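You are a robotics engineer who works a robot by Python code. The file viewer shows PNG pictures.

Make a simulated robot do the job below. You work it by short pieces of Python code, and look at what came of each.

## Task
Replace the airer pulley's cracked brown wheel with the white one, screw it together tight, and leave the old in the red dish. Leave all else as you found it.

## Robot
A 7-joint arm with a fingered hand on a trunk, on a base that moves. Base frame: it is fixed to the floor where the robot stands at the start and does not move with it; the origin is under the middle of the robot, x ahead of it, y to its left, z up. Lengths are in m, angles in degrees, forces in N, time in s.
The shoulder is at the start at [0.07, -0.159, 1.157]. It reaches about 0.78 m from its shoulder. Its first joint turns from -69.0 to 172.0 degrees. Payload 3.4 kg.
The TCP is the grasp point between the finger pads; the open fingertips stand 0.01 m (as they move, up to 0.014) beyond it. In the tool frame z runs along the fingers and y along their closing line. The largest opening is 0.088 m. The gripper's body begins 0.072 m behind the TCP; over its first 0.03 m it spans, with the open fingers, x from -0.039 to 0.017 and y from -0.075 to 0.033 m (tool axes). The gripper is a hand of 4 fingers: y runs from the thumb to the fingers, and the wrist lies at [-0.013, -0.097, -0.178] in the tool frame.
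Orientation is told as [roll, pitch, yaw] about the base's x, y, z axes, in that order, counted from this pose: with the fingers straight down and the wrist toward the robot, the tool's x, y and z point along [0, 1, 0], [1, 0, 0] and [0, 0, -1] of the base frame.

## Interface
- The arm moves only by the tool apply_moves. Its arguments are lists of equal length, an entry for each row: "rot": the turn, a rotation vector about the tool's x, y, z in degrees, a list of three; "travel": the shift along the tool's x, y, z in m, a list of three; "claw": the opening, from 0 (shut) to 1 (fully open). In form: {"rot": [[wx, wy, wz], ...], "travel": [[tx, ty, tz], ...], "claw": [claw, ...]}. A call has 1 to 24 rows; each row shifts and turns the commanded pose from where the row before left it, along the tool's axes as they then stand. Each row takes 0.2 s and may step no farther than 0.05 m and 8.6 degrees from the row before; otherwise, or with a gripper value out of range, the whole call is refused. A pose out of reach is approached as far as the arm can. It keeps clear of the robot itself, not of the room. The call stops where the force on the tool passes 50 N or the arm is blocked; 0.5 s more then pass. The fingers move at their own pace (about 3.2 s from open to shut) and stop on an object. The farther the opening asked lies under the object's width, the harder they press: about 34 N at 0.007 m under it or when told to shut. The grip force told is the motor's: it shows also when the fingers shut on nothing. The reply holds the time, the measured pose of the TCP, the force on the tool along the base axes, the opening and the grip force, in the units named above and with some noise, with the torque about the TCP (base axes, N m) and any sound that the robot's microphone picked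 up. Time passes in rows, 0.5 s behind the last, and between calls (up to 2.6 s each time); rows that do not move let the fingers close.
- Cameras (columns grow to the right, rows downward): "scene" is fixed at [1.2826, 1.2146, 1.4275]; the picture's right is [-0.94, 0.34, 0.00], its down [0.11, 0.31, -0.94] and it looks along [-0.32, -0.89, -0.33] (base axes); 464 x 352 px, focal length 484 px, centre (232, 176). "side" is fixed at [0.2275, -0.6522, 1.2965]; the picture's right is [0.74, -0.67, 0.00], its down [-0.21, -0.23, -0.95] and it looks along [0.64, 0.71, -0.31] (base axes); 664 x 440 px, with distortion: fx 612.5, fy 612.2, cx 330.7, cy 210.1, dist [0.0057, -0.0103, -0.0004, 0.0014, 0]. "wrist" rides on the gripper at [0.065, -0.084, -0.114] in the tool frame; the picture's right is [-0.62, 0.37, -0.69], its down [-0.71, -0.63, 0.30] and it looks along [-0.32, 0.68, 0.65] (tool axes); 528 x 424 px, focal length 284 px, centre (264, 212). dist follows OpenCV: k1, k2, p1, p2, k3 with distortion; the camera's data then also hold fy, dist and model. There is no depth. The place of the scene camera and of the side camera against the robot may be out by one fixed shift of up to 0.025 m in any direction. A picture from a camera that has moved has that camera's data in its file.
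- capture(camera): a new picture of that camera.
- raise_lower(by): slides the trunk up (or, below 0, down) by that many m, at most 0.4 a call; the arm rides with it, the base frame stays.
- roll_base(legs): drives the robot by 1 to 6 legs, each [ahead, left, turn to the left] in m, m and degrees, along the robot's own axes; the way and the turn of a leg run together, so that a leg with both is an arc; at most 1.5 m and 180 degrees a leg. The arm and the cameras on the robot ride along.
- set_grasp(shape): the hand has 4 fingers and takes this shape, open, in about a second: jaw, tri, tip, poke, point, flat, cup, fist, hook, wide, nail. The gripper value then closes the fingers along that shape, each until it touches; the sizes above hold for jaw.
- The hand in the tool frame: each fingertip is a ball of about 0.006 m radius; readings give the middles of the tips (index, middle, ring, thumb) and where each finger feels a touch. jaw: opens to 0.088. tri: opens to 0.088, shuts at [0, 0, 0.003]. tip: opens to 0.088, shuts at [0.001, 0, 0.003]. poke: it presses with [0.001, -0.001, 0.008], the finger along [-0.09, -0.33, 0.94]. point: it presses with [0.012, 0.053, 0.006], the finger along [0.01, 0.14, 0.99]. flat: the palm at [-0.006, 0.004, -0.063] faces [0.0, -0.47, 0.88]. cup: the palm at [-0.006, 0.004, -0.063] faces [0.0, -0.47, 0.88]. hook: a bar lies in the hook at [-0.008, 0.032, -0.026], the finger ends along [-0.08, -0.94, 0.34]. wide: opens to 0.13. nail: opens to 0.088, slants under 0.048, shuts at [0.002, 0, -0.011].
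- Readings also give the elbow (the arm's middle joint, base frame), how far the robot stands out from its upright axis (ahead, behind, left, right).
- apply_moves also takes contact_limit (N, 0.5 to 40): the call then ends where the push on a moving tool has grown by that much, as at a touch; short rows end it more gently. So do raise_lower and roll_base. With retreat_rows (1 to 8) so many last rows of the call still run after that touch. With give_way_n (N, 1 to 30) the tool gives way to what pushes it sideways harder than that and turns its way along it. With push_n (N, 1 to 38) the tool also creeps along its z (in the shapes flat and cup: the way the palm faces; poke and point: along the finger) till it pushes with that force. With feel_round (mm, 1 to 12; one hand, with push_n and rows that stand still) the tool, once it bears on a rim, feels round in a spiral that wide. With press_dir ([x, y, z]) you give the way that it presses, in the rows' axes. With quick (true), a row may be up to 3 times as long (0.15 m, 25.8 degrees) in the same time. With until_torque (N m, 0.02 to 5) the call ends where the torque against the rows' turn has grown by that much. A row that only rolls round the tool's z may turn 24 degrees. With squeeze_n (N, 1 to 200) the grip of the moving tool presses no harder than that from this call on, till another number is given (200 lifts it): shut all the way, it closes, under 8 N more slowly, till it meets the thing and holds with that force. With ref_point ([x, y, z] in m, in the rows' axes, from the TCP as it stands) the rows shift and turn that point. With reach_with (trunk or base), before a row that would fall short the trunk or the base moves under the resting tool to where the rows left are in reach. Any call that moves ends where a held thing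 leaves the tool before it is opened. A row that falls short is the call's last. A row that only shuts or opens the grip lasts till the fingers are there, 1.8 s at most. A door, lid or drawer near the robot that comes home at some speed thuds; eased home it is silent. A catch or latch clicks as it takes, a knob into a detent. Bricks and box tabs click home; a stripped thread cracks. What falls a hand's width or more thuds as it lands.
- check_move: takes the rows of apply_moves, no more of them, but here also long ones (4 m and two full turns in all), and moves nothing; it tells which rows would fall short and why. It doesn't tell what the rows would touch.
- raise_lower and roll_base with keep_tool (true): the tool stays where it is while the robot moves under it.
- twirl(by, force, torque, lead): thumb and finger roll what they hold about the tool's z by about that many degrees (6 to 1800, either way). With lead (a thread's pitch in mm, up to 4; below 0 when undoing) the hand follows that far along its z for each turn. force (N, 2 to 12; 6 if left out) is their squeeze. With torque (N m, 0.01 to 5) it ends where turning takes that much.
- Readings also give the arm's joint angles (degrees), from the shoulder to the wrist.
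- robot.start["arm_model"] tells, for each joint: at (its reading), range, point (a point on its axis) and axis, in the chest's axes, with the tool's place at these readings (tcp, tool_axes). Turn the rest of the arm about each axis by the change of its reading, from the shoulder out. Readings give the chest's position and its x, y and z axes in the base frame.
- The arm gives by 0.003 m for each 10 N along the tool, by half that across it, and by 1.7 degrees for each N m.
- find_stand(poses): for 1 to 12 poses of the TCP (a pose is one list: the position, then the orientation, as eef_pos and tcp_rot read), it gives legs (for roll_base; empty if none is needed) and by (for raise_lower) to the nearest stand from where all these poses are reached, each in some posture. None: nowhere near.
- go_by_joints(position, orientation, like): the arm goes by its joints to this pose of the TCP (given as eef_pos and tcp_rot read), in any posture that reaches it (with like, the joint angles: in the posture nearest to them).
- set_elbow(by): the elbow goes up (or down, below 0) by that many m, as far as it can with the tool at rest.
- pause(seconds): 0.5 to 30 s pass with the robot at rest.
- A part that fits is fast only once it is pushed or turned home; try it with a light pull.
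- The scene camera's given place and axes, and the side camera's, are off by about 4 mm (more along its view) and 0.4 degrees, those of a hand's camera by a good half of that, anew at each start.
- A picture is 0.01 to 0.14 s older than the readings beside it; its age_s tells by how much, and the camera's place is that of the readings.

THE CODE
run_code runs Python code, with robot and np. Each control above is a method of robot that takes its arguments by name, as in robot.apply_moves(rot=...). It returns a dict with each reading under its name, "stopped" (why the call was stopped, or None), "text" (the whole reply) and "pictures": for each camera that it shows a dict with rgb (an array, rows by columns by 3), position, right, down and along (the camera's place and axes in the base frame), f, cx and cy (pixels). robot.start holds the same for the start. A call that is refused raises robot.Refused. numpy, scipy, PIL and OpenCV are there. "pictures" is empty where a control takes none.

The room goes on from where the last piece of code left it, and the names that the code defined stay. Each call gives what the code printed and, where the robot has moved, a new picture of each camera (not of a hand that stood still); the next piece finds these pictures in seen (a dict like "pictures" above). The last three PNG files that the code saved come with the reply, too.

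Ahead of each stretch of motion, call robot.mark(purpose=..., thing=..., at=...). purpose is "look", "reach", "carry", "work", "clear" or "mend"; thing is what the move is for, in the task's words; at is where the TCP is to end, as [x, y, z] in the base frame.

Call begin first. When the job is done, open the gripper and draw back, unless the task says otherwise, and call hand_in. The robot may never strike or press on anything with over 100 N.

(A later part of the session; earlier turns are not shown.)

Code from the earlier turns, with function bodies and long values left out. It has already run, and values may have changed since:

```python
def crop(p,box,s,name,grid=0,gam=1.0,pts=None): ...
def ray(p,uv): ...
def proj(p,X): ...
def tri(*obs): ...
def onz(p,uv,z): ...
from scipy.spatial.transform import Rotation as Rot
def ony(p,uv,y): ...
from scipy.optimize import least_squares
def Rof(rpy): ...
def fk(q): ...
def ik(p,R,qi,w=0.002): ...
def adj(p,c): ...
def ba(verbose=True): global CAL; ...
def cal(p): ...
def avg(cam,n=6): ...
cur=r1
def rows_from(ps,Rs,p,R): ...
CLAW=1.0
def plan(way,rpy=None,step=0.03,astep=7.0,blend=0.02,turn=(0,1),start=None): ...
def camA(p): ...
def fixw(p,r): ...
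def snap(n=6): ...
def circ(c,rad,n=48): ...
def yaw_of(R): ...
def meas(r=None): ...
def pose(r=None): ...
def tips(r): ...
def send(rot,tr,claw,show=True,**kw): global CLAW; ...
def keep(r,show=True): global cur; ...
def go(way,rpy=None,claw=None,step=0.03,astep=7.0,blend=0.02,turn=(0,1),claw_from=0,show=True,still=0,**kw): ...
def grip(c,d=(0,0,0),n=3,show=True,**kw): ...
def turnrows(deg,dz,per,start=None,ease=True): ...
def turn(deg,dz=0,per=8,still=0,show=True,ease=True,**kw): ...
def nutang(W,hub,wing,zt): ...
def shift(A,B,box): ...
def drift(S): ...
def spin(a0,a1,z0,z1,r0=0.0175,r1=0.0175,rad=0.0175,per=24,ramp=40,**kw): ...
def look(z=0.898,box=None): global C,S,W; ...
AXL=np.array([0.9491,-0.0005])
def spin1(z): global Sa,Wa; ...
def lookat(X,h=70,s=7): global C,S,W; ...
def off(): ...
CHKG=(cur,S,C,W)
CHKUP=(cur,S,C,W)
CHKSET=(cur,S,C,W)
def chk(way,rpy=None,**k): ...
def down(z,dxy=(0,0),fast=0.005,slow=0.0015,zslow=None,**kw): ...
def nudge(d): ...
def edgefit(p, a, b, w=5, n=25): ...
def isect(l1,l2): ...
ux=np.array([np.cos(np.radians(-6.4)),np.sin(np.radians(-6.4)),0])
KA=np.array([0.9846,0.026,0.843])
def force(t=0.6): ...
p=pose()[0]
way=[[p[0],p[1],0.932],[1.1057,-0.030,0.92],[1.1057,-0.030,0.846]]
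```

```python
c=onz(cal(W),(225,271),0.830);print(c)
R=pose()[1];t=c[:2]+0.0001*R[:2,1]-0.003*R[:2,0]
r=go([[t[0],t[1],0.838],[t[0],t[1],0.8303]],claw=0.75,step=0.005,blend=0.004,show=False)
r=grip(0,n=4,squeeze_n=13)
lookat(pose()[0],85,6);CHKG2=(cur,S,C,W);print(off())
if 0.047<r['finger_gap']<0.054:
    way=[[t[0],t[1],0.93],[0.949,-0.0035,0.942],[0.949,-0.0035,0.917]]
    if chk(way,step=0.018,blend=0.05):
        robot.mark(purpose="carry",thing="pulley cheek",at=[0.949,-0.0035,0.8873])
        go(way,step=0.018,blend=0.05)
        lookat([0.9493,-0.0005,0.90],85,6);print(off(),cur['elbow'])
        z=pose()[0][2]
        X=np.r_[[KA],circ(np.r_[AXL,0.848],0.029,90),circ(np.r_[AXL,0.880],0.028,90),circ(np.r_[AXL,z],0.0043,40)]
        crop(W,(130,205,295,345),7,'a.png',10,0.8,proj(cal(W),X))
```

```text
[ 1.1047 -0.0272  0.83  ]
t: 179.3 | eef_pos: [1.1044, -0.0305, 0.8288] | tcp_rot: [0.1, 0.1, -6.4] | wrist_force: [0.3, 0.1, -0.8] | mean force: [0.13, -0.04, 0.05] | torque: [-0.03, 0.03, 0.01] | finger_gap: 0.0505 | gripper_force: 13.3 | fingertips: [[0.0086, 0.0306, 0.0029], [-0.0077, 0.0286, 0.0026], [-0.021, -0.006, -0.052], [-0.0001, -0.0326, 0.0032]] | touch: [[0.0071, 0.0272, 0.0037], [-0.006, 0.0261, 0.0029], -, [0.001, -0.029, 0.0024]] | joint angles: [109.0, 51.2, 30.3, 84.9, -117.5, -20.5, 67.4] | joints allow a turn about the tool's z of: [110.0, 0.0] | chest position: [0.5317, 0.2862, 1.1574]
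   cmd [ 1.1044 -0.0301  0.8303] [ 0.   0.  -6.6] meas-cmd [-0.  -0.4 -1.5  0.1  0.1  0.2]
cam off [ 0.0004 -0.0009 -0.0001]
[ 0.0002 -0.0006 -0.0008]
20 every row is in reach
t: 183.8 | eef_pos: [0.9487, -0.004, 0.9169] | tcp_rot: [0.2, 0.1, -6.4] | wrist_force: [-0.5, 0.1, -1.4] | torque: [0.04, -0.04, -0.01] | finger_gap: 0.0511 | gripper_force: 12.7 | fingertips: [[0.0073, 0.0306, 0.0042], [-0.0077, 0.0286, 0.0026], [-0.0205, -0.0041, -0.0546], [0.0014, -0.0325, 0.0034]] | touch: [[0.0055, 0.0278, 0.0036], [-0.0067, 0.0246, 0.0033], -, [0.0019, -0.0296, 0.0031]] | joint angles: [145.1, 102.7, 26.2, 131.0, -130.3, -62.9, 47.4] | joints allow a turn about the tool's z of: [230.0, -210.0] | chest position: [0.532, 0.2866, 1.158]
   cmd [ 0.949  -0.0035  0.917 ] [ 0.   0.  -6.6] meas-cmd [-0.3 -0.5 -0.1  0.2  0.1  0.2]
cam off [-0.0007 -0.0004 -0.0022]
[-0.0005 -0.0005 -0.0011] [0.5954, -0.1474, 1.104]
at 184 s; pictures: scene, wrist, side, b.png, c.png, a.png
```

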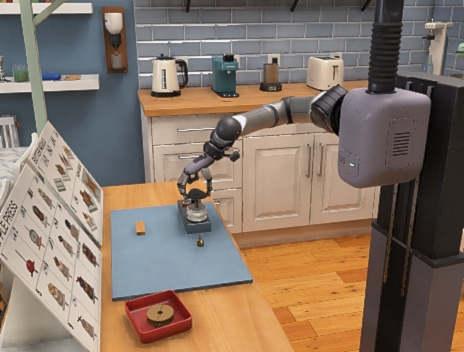

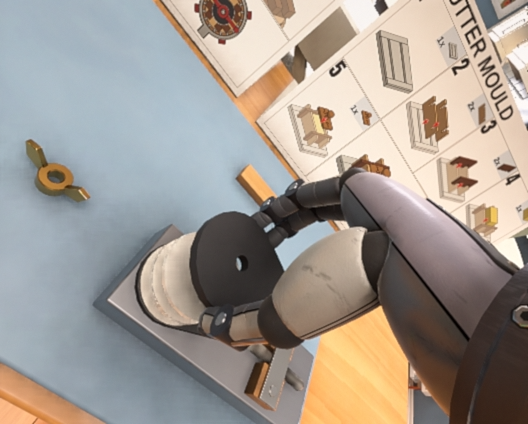

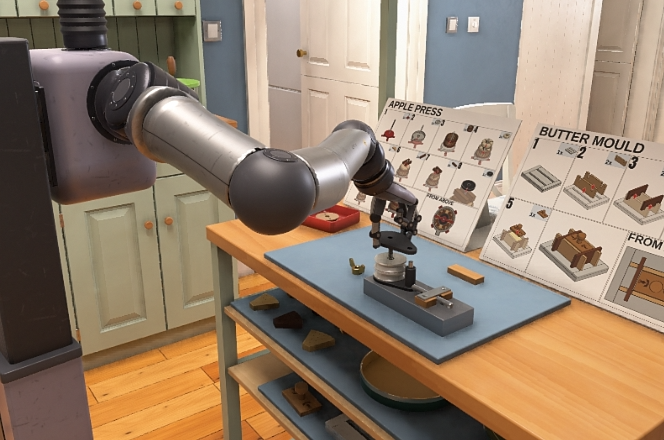

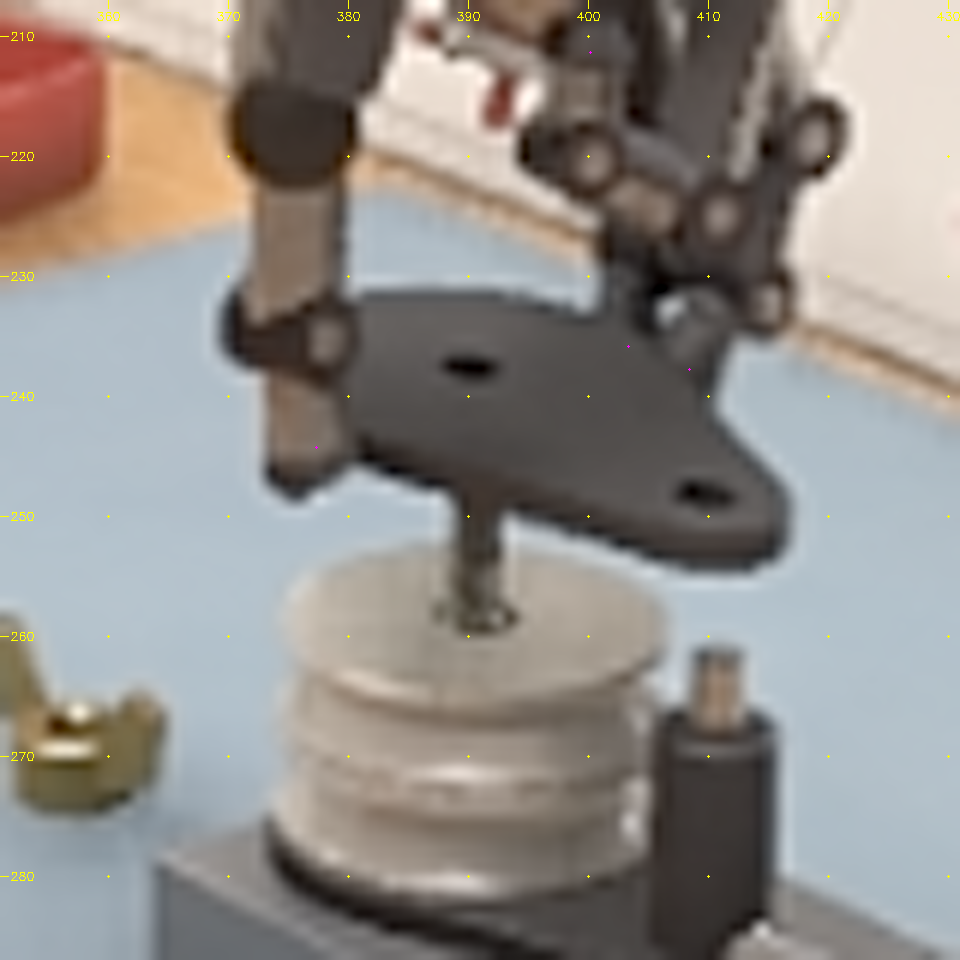

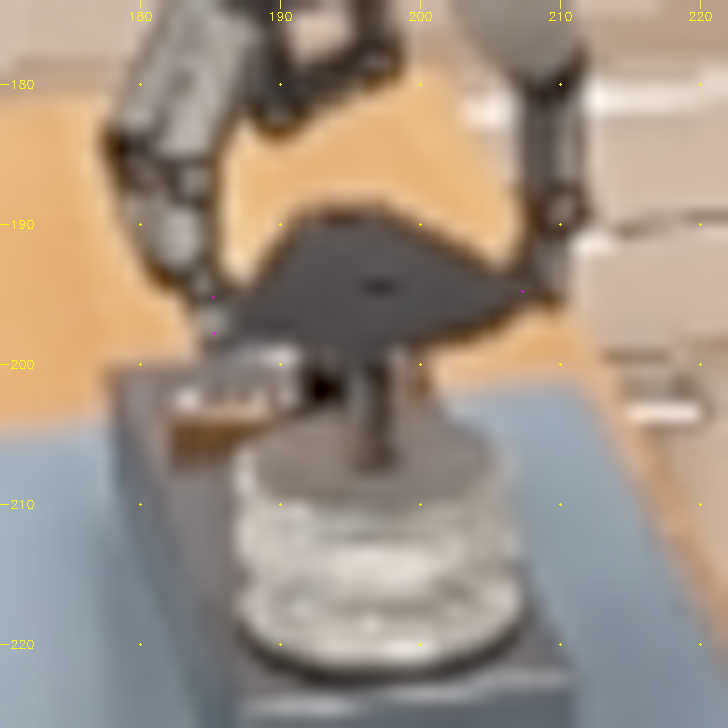

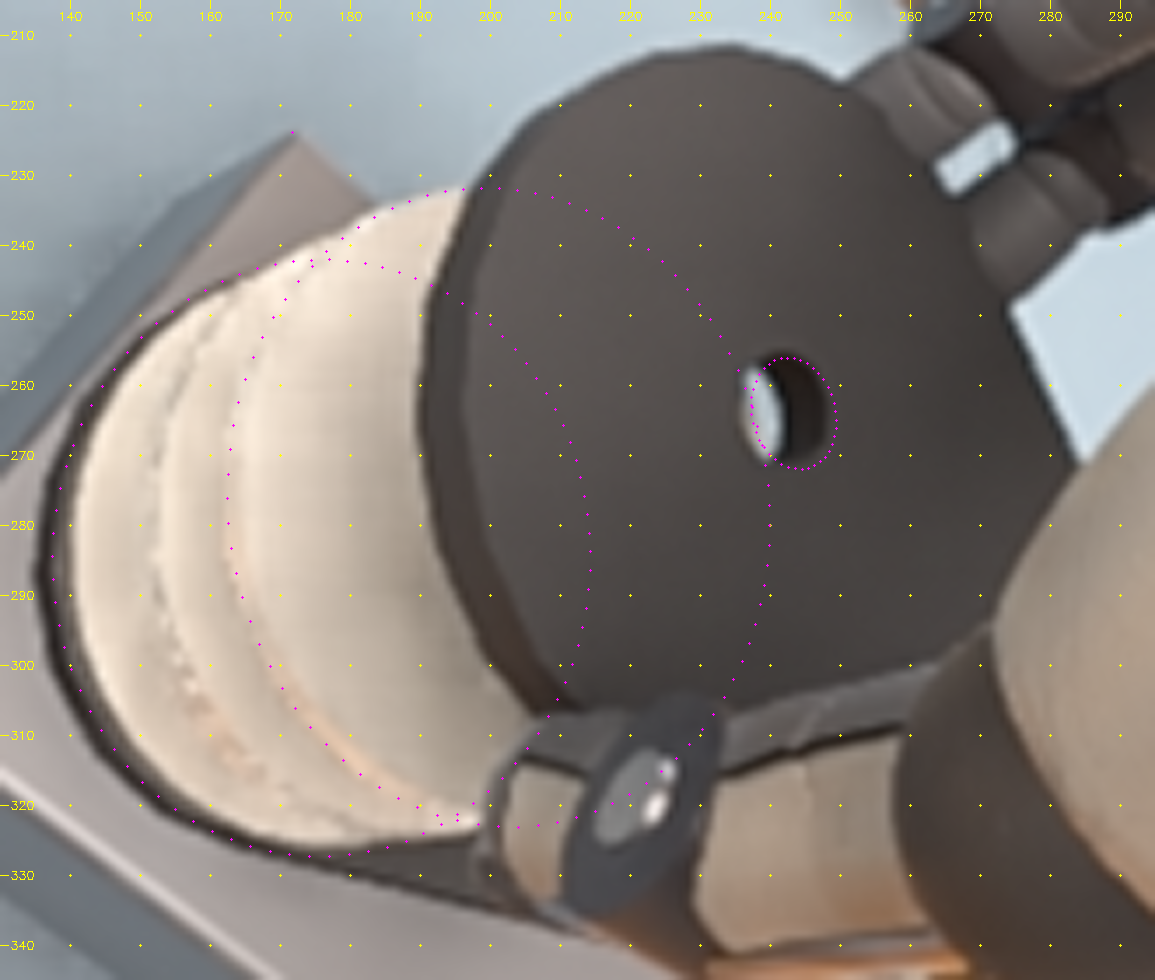

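```python
def blob(p,uv,w=5,h=3):
    g=np.asarray(p['rgb'],float).mean(2);u,v=int(uv[0]),int(uv[1])
    a=g[v-h+1:v+h,u-w+1:u+w];b=np.median(a);m=np.clip(b-a-0.15*(b-a.min()),0,None)
    yy,xx=np.mgrid[v-h+1:v+h,u-w+1:u+w]+0.5
    return np.array([(m*xx).sum()/m.sum(),(m*yy).sum()/m.sum()])
Sc=cal(S)
a=blob(CHKSET[1],(456.9,265.4));b=blob(CHKSET[1],(478.1,274));d=onz(Sc,b,0.83)-onz(Sc,a,0.83);print(a,b,d,np.linalg.norm(d),np.degrees(np.arctan2(d[0],-d[1])))
a=blob(CHKG2[1],(456.9,265.4));b=blob(CHKG2[1],(478.1,274));d=onz(Sc,b,0.83)-onz(Sc,a,0.83);print(a,b,d,np.linalg.norm(d),np.degrees(np.arctan2(d[0],-d[1])))
def cheekpose(S,ua,ub,L=0.0495):
    a=blob(S,ua);b=blob(S,ub);o,dd=ray(Sc,a)
    A=o+dd*((AXL-o[:2])@dd[:2])/(dd[:2]@dd[:2])
    def f(x):
        yw,dr=np.radians(x);return proj(Sc,A+L*np.array([np.sin(yw)*np.cos(dr),-np.cos(yw)*np.cos(dr),-np.sin(dr)]))[0]-b
    s=least_squares(f,[-6,3]);print('holes',a,b,'A',A,'yaw,droop',s.x);return A,s.x
cheekpose(CHKUP[1],(390.7,239.6),(411.5,250.2));cheekpose(S,(390.1,237.5),(409.8,248.1))
# bolt and pin columns
for nm,pp in [('now',S),('up',CHKUP[1]),('free',CHKG2[1])]:
    g=pp['rgb']
    for nm2,row,u0,u1 in [('pin',263,405,417),('bolt',249,384,397)]:
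        e=np.linalg.norm(np.diff(g[row-1:row+2].mean(0),axis=0),axis=1);print(nm,nm2,[(u+1,int(e[u])) for u in range(u0,u1)])
crop(CHKG2[1],(380,238,420,272),25,'a.png',5,0.8);crop(S,(380,232,420,272),25,'b.png',5,0.8)
```

```text
[457.0581 265.5457] [477.7945 274.2655] [-0.0046 -0.0492 -0.    ] 0.049445215423035614 -5.324386746928127
[456.2665 265.584 ] [476.8266 274.283 ] [-0.0047 -0.049  -0.    ] 0.04921282259574349 -5.48594861597914
holes [390.8234 239.7706] [411.5218 250.2288] A [0.9484 0.0003 0.9138] yaw,droop [-4.2416  3.9524]
holes [390.3247 237.7417] [409.5046 248.2444] A [0.9478 0.001  0.9174] yaw,droop [-8.2225  3.2166]
now pin [(406, 61), (407, 23), (408, 107), (409, 94), (410, 39), (411, 11), (412, 44), (413, 114), (414, 10), (415, 5), (416, 1), (417, 0)]
now bolt [(385, 2), (386, 5), (387, 11), (388, 111), (389, 135), (390, 10), (391, 1), (392, 13), (393, 64), (394, 39), (395, 14), (396, 9), (397, 10)]
up pin [(406, 27), (407, 12), (408, 127), (409, 78), (410, 45), (411, 2), (412, 32), (413, 115), (414, 10), (415, 5), (416, 1), (417, 1)]
up bolt [(385, 39), (386, 20), (387, 33), (388, 24), (389, 32), (390, 2), (391, 0), (392, 0), (393, 2), (394, 5), (395, 1), (396, 8), (397, 3)]
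free pin [(406, 60), (407, 22), (408, 86), (409, 57), (410, 61), (411, 33), (412, 13), (413, 85), (414, 11), (415, 5), (416, 2), (417, 0)]
free bolt [(385, 1), (386, 1), (387, 5), (388, 70), (389, 72), (390, 101), (391, 209), (392, 10), (393, 124), (394, 10), (395, 2), (396, 0), (397, 1)]
at 184 s; pictures: a.png, b.png
```

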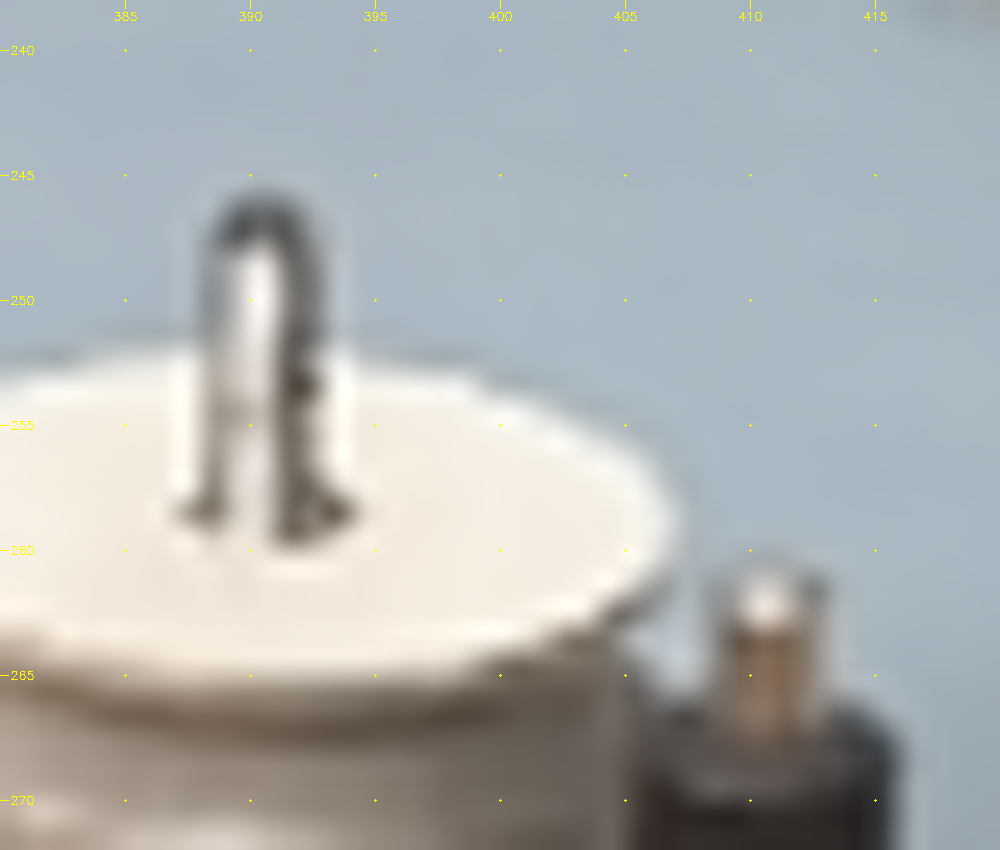

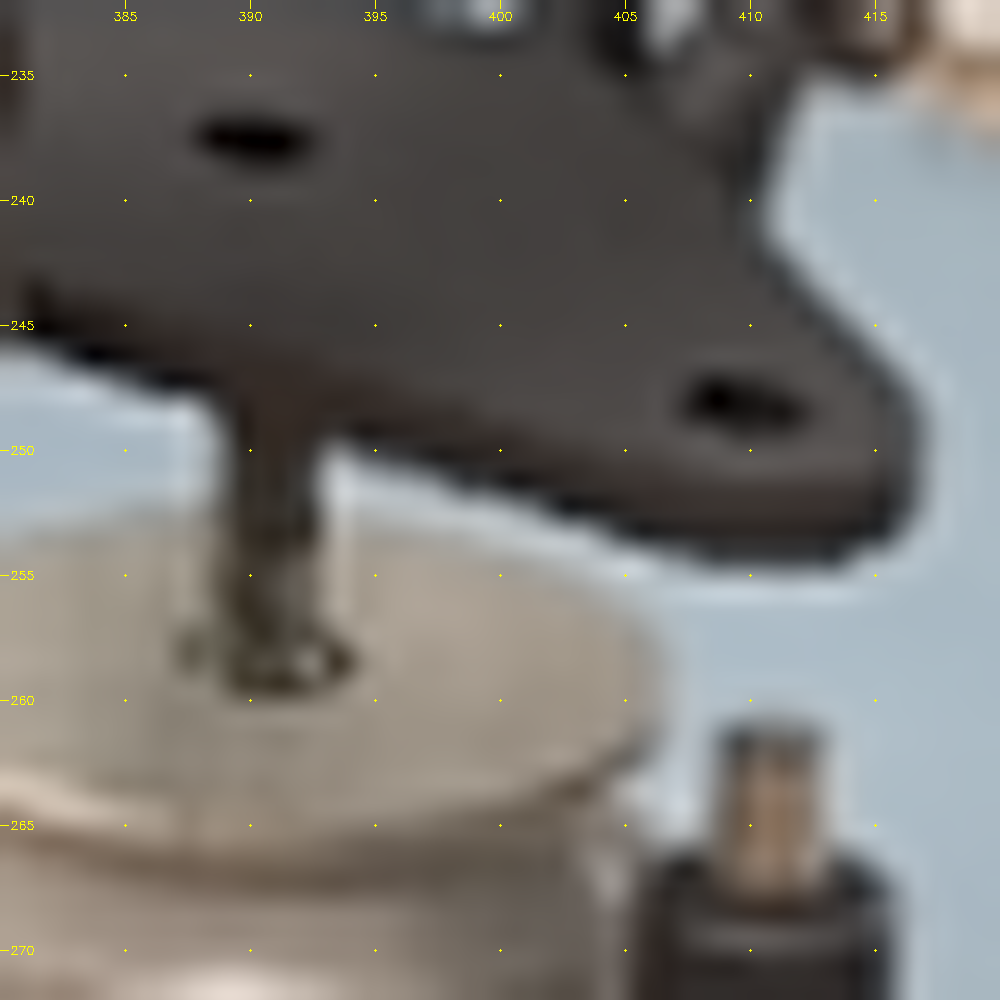

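```python
def near(uv,xy):
    o,dd=ray(Sc,uv);return o+dd*((np.array(xy)-o[:2])@dd[:2])/(dd[:2]@dd[:2])
Bs=near((390.65,250),AXL)
o,dd=ray(Sc,(410.8,264))
s=least_squares(lambda x:[1000*np.cross(np.r_[dd[:2],0],np.r_[Bs[:2]+0.0495*np.array([np.sin(np.radians(x[0])),-np.cos(np.radians(x[0]))])-o[:2],0])[2]],[-6]);print(Bs,'pin yaw',s.x)
dh=onz(cal(W),(244.2,264.0),0.9172)-onz(cal(W),(241.8,263.4),0.9172);print(dh)
def about(c,w,d,n,**kw):
    p,R=pose();c=np.array(c);Q=[Rot.from_rotvec(np.radians(w)*t).as_matrix() for t in np.arange(1,n+1)/n]
    rot,tr=rows_from([c+q@(p-c)+np.array(d)*(i+1)/n for i,q in enumerate(Q)],[q@R for q in Q],p,R)
    return send(rot,tr,[CLAW]*n,**kw)
H=onz(cal(W),(241.8,263.4),0.9172);HT=pose()[1].T@(H-pose()[0]);print(HT)
about(H,-3.3*ux+np.array([0,0,2.0]),dh+[0,0,-0.008],5)
def chklook():
    lookat([0.9493,-0.0005,0.90],85,6);print(off(),cur['elbow'])
    z=(pose()[0]+pose()[1]@HT)[2]
    X=np.r_[[KA],circ(np.r_[AXL,0.848],0.029,90),circ(np.r_[AXL,0.880],0.028,90),circ(np.r_[AXL,z],0.0043,20)]
    crop(W,(135,205,295,345),7,'a.png',10,0.8,proj(cal(W),X));print('pred',proj(cal(W),np.r_[AXL,z]),z)
    crop(S,(380,232,420,272),25,'b.png',5,0.8)
    crop(W,(225,248,262,282),25,'c.png',5,0.7)
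chklook()
```

```text
[0.9486 0.0001 0.8951] pin yaw [-5.1548]
[ 0.0007 -0.0016  0.    ]
[ 0.0042 -0.0009 -0.0002]
t: 185.1 | eef_pos: [0.9504, -0.0045, 0.9084] | tcp_rot: [-3.0, -0.2, -5.0] | wrist_force: [0.6, -0.1, -0.7] | torque: [0.06, -0.02, 0.03] | finger_gap: 0.0509 | gripper_force: 13.3 | fingertips: [[0.0073, 0.0306, 0.0042], [-0.0077, 0.0286, 0.0026], [-0.0205, -0.0041, -0.0546], [0.0014, -0.0325, 0.0034]] | touch: [[0.006, 0.0279, 0.0044], [-0.0079, 0.0248, 0.0026], -, [0.002, -0.0291, 0.003]] | joint angles: [144.7, 99.8, 23.6, 130.8, -133.2, -61.6, 48.7] | joints allow a turn about the tool's z of: [120.0, -210.0] | chest position: [0.532, 0.2866, 1.158]
   cmd [ 0.9498 -0.005   0.9092] [-3.3  0.  -4.6] meas-cmd [ 0.6  0.5 -0.8  0.3 -0.3 -0.4]
cam off [ 0.0009  0.0008 -0.0018]
[ 0.0007  0.0007 -0.0013] [0.5999, -0.147, 1.1129]
pred [[241.3214 263.2612]] 0.9092
at 185 s; pictures: scene, wrist, side, a.png, b.png, c.png
```

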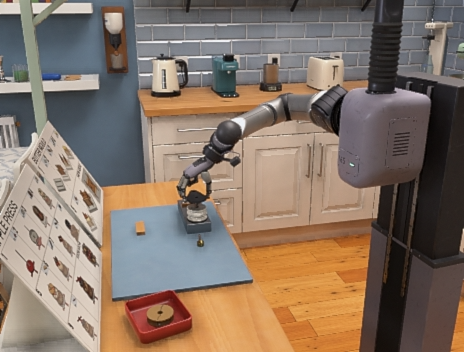

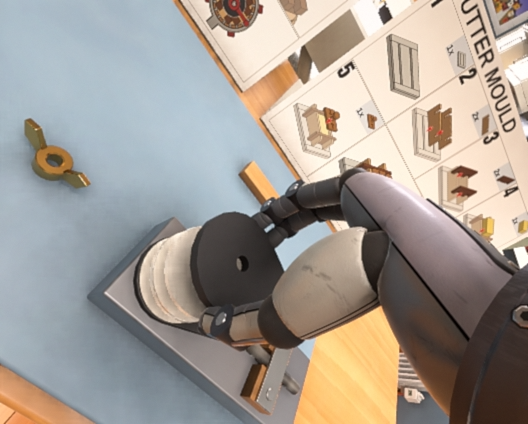

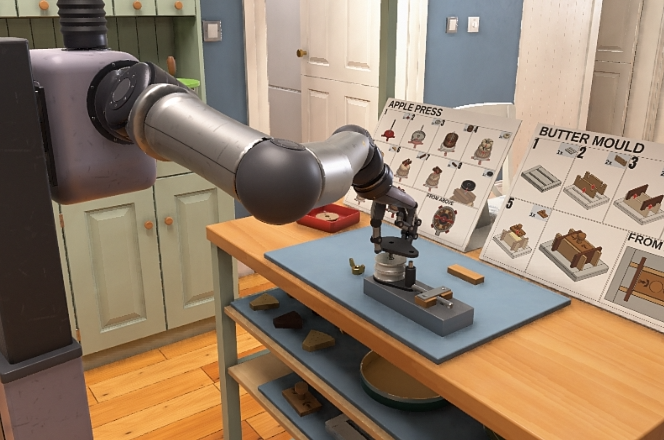

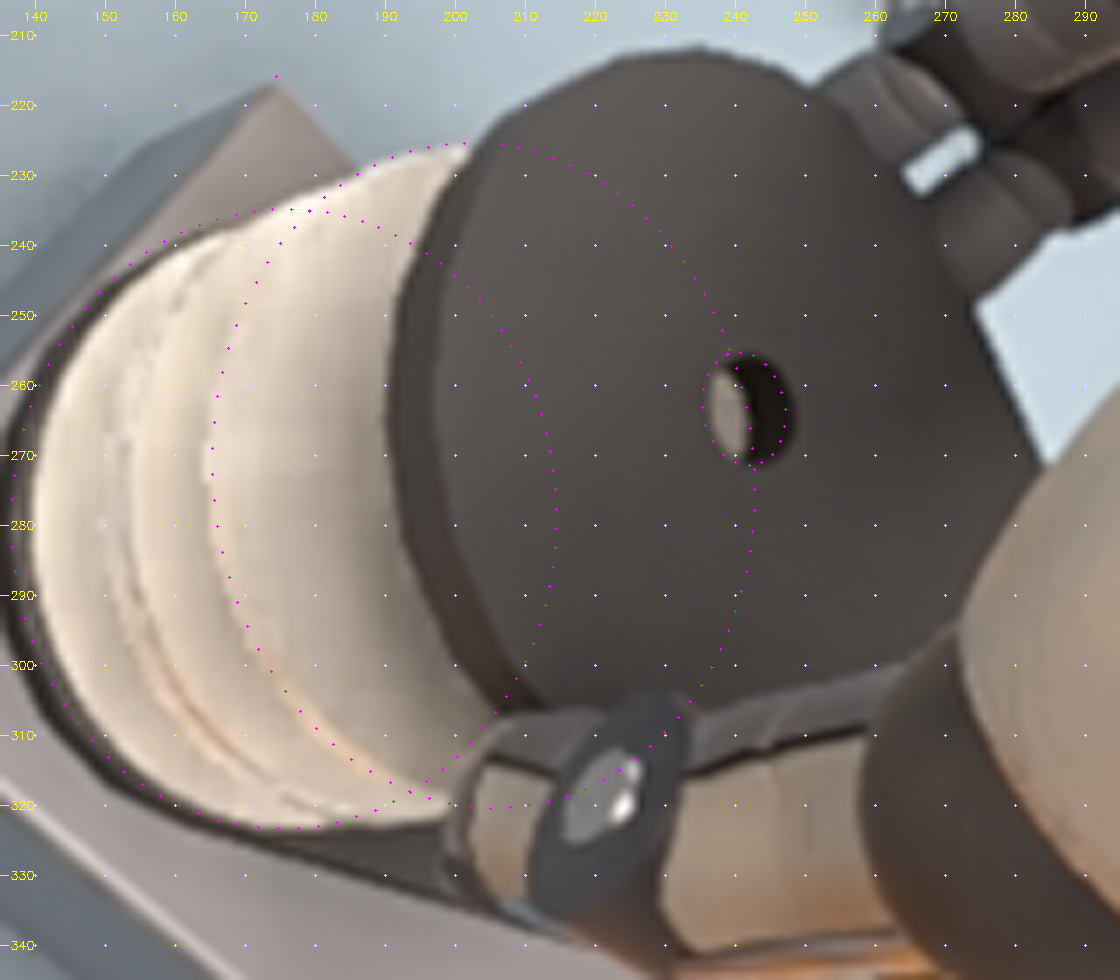

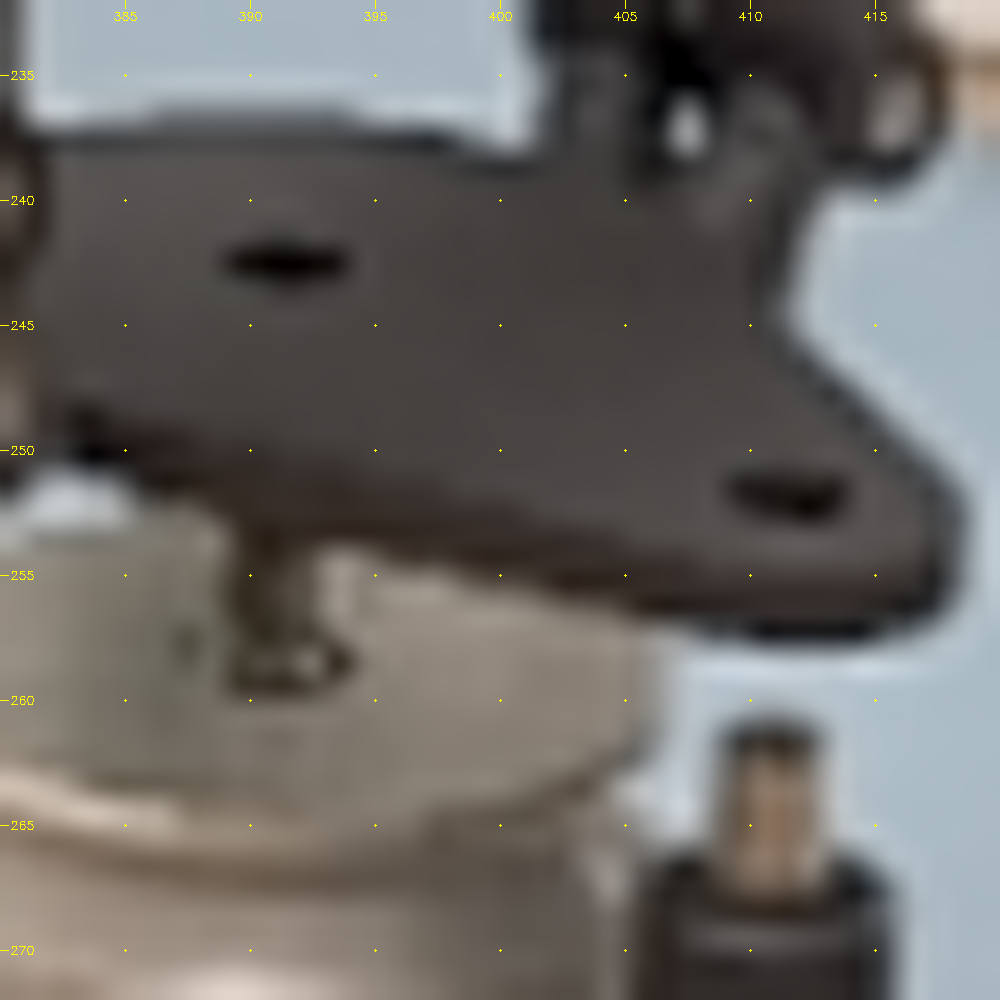

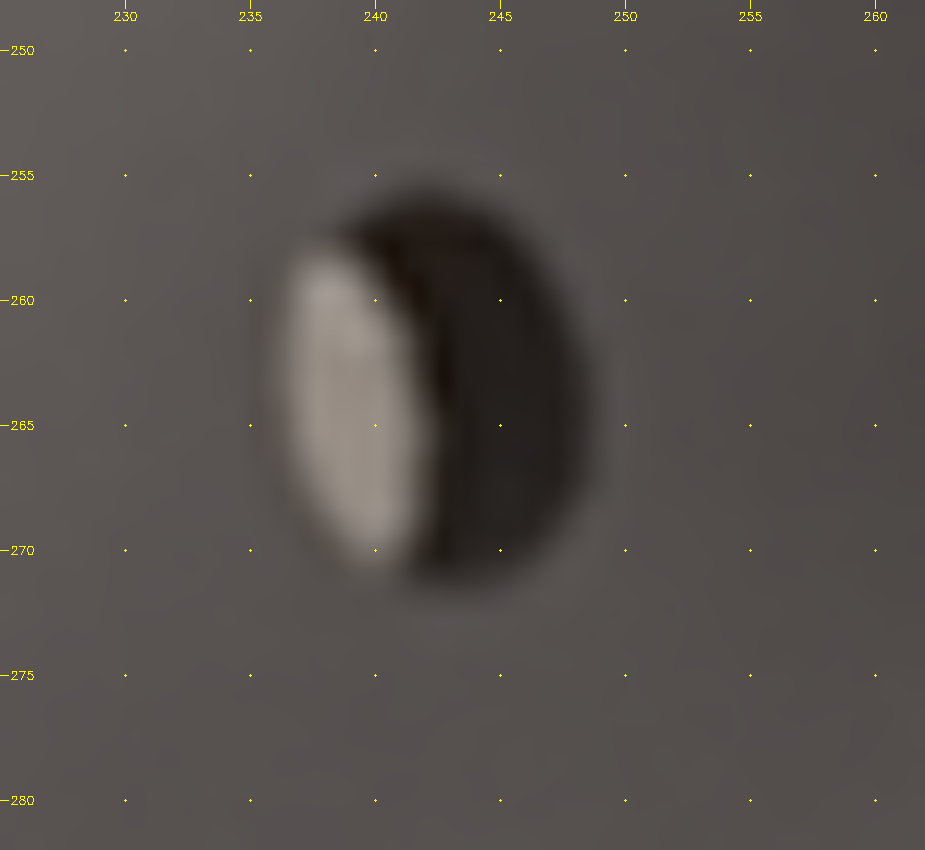

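```python
down(0.8995,(-0.0005,0.0003),fast=0.001,slow=0.001,contact_limit=3.5)
F=force()
chklook()
```

```text
t: 187.4 | eef_pos: [0.9482, -0.005, 0.8979] | tcp_rot: [-3.1, -0.1, -5.0] | wrist_force: [0.6, 0.0, -1.6] | torque: [0.0, -0.02, 0.05] | finger_gap: 0.0504 | gripper_force: 12.4 | fingertips: [[0.007, 0.0311, 0.0036], [-0.0077, 0.0293, 0.0034], [-0.0205, -0.0041, -0.0546], [-0.0004, -0.0328, 0.0035]] | touch: [[0.0063, 0.0272, 0.0027], [-0.0068, 0.0251, 0.0031], -, [0.0014, -0.0288, 0.0028]] | joint angles: [144.2, 99.3, 21.9, 130.4, -135.0, -60.0, 50.1] | joints allow a turn about the tool's z of: [120.0, -210.0] | chest position: [0.532, 0.2866, 1.158]
   cmd [ 0.9493 -0.0047  0.8995] [-3.3  0.  -4.6] meas-cmd [-1.1 -0.3 -1.6  0.2 -0.2 -0.4]
mean F [0.14, -0.23, -1.67] T [0.01, 0.01, 0.0] [0.9484, -0.0051, 0.8977]
cam off [ 0.0007 -0.0011 -0.0026]
[-0.0001 -0.0007 -0.0022] [0.6021, -0.149, 1.1134]
pred [[242.0228 262.8502]] 0.8994611734559234
at 188 s; pictures: scene, wrist, side, a.png, b.png, c.png
```

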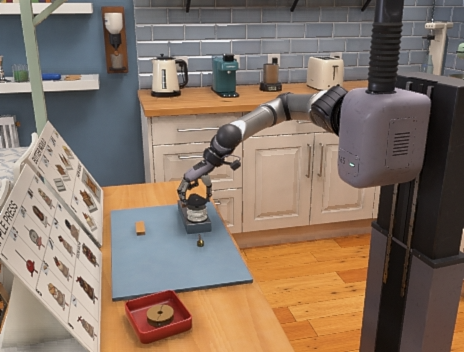

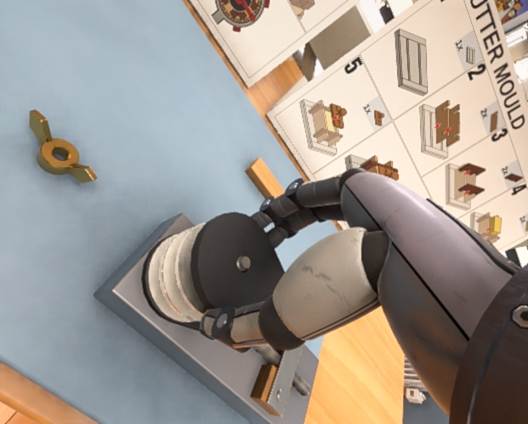

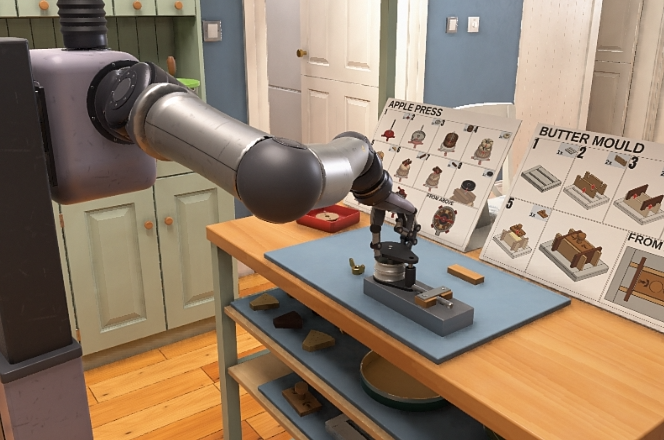

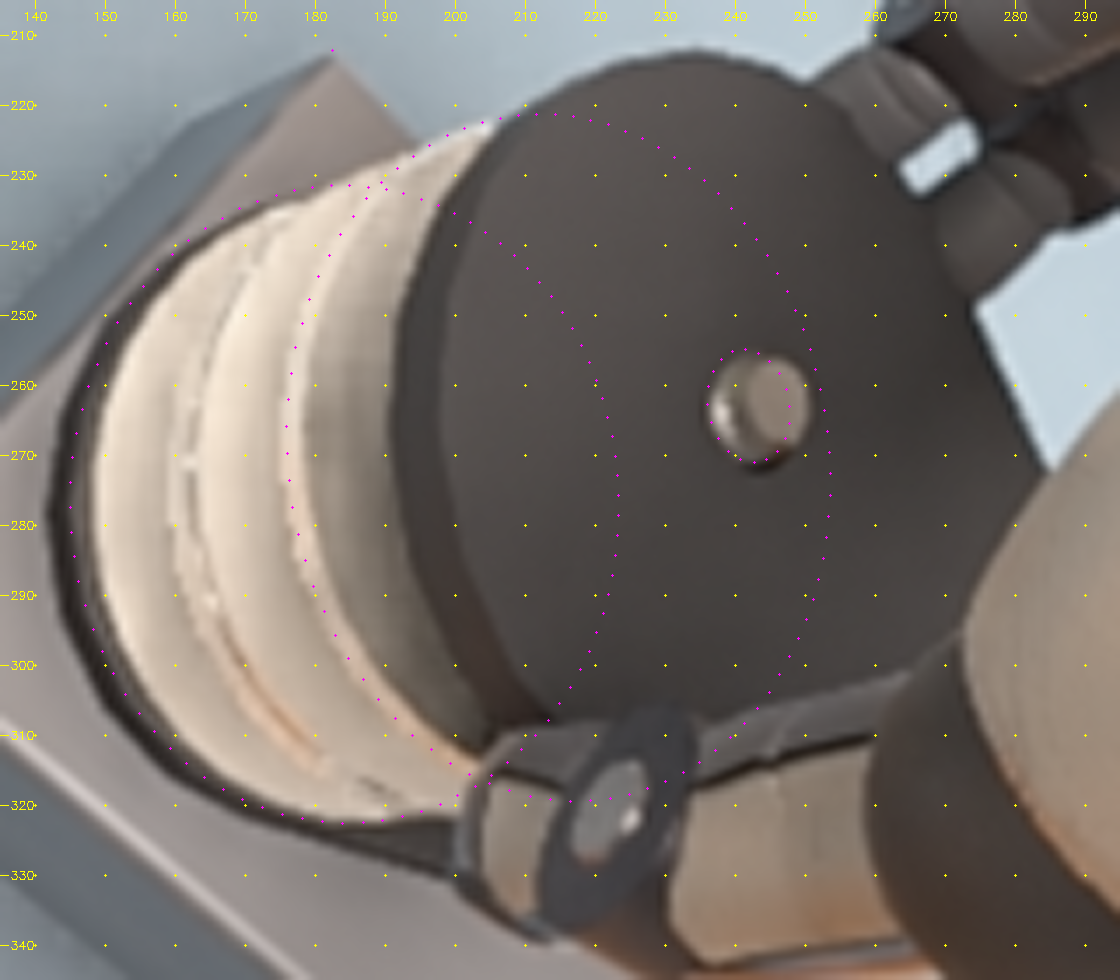

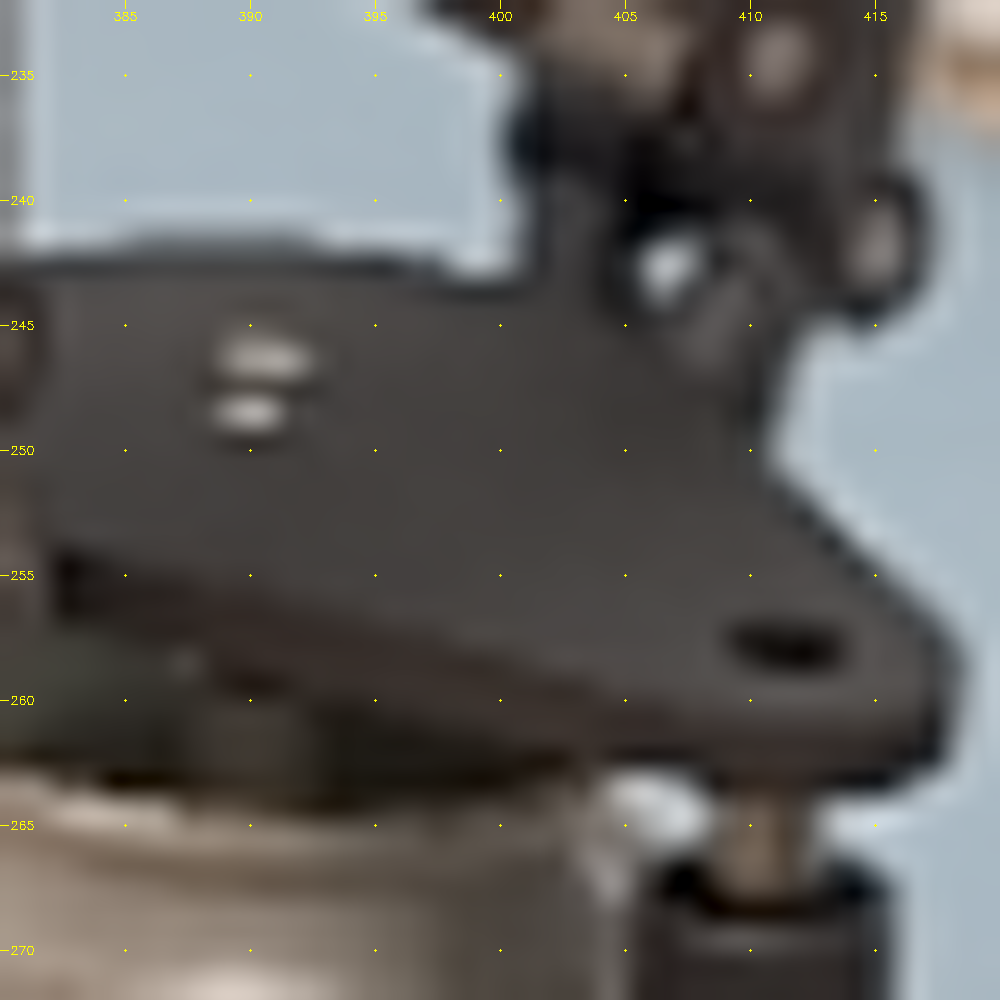

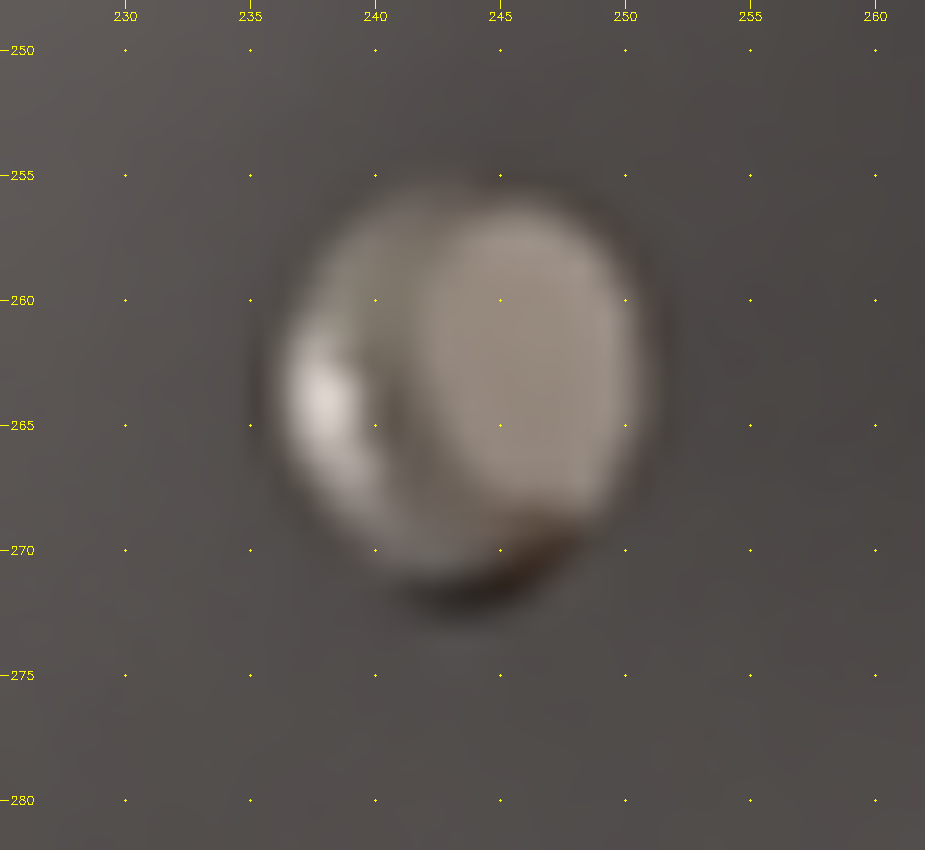

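```python
nudge([0,-0.0003,-0.0013])
p,R=pose();c=p+R@HT;n=14
ps=[];Rs=[]
for i in range(n):
    f=min(1,(i+1)/1);q=Rot.from_euler('z',-0.45*f,degrees=True).as_matrix()
    ps.append(c+q@(p-c)+np.array([0.0001*f,0.0002*f,-0.001*(i+0.4)]));Rs.append(q@R)
rot,tr=rows_from(ps,Rs,p,R)
send(rot,tr,[0]*n,contact_limit=5)
F=force()
chklook()
crop(S,(365,235,425,295),16,'b.png',10,0.8);crop(CHKG[1],(365,235,425,295),16,'c.png',10,0.8)
```

```text
t: 191.1 | eef_pos: [0.9477, -0.0017, 0.8862] | tcp_rot: [-3.1, -0.2, -4.8] | wrist_force: [1.5, -0.4, -1.6] | torque: [-0.01, 0.03, 0.03] | finger_gap: 0.0507 | gripper_force: 12.4 | fingertips: [[0.0071, 0.0316, 0.0042], [-0.0077, 0.0293, 0.0034], [-0.0205, -0.0041, -0.0546], [-0.0004, -0.0328, 0.0035]] | touch: [[0.0059, 0.0268, 0.0039], [-0.0072, 0.0246, 0.0027], -, [0.001, -0.0291, 0.0033]] | joint angles: [143.9, 97.6, 18.9, 129.6, -137.3, -57.2, 52.9] | joints allow a turn about the tool's z of: [120.0, -210.0] | chest position: [0.532, 0.2866, 1.158]
   cmd [ 0.9494 -0.0048  0.8848] [-3.3  0.  -5.1] meas-cmd [-1.7  3.1  1.4  0.2 -0.3  0.3]
mean F [0.66, -0.43, -0.49] T [0.0, 0.01, -0.01] [0.9476, -0.0017, 0.8861]
cam off [-0.0003 -0.      0.0009]
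[-0.001   0.0016  0.0011] [0.6069, -0.1532, 1.1194]
pred [[241.8322 262.8865]] 0.8847611734559234
at 192 s; pictures: scene, wrist, side, a.png, b.png, c.png
```

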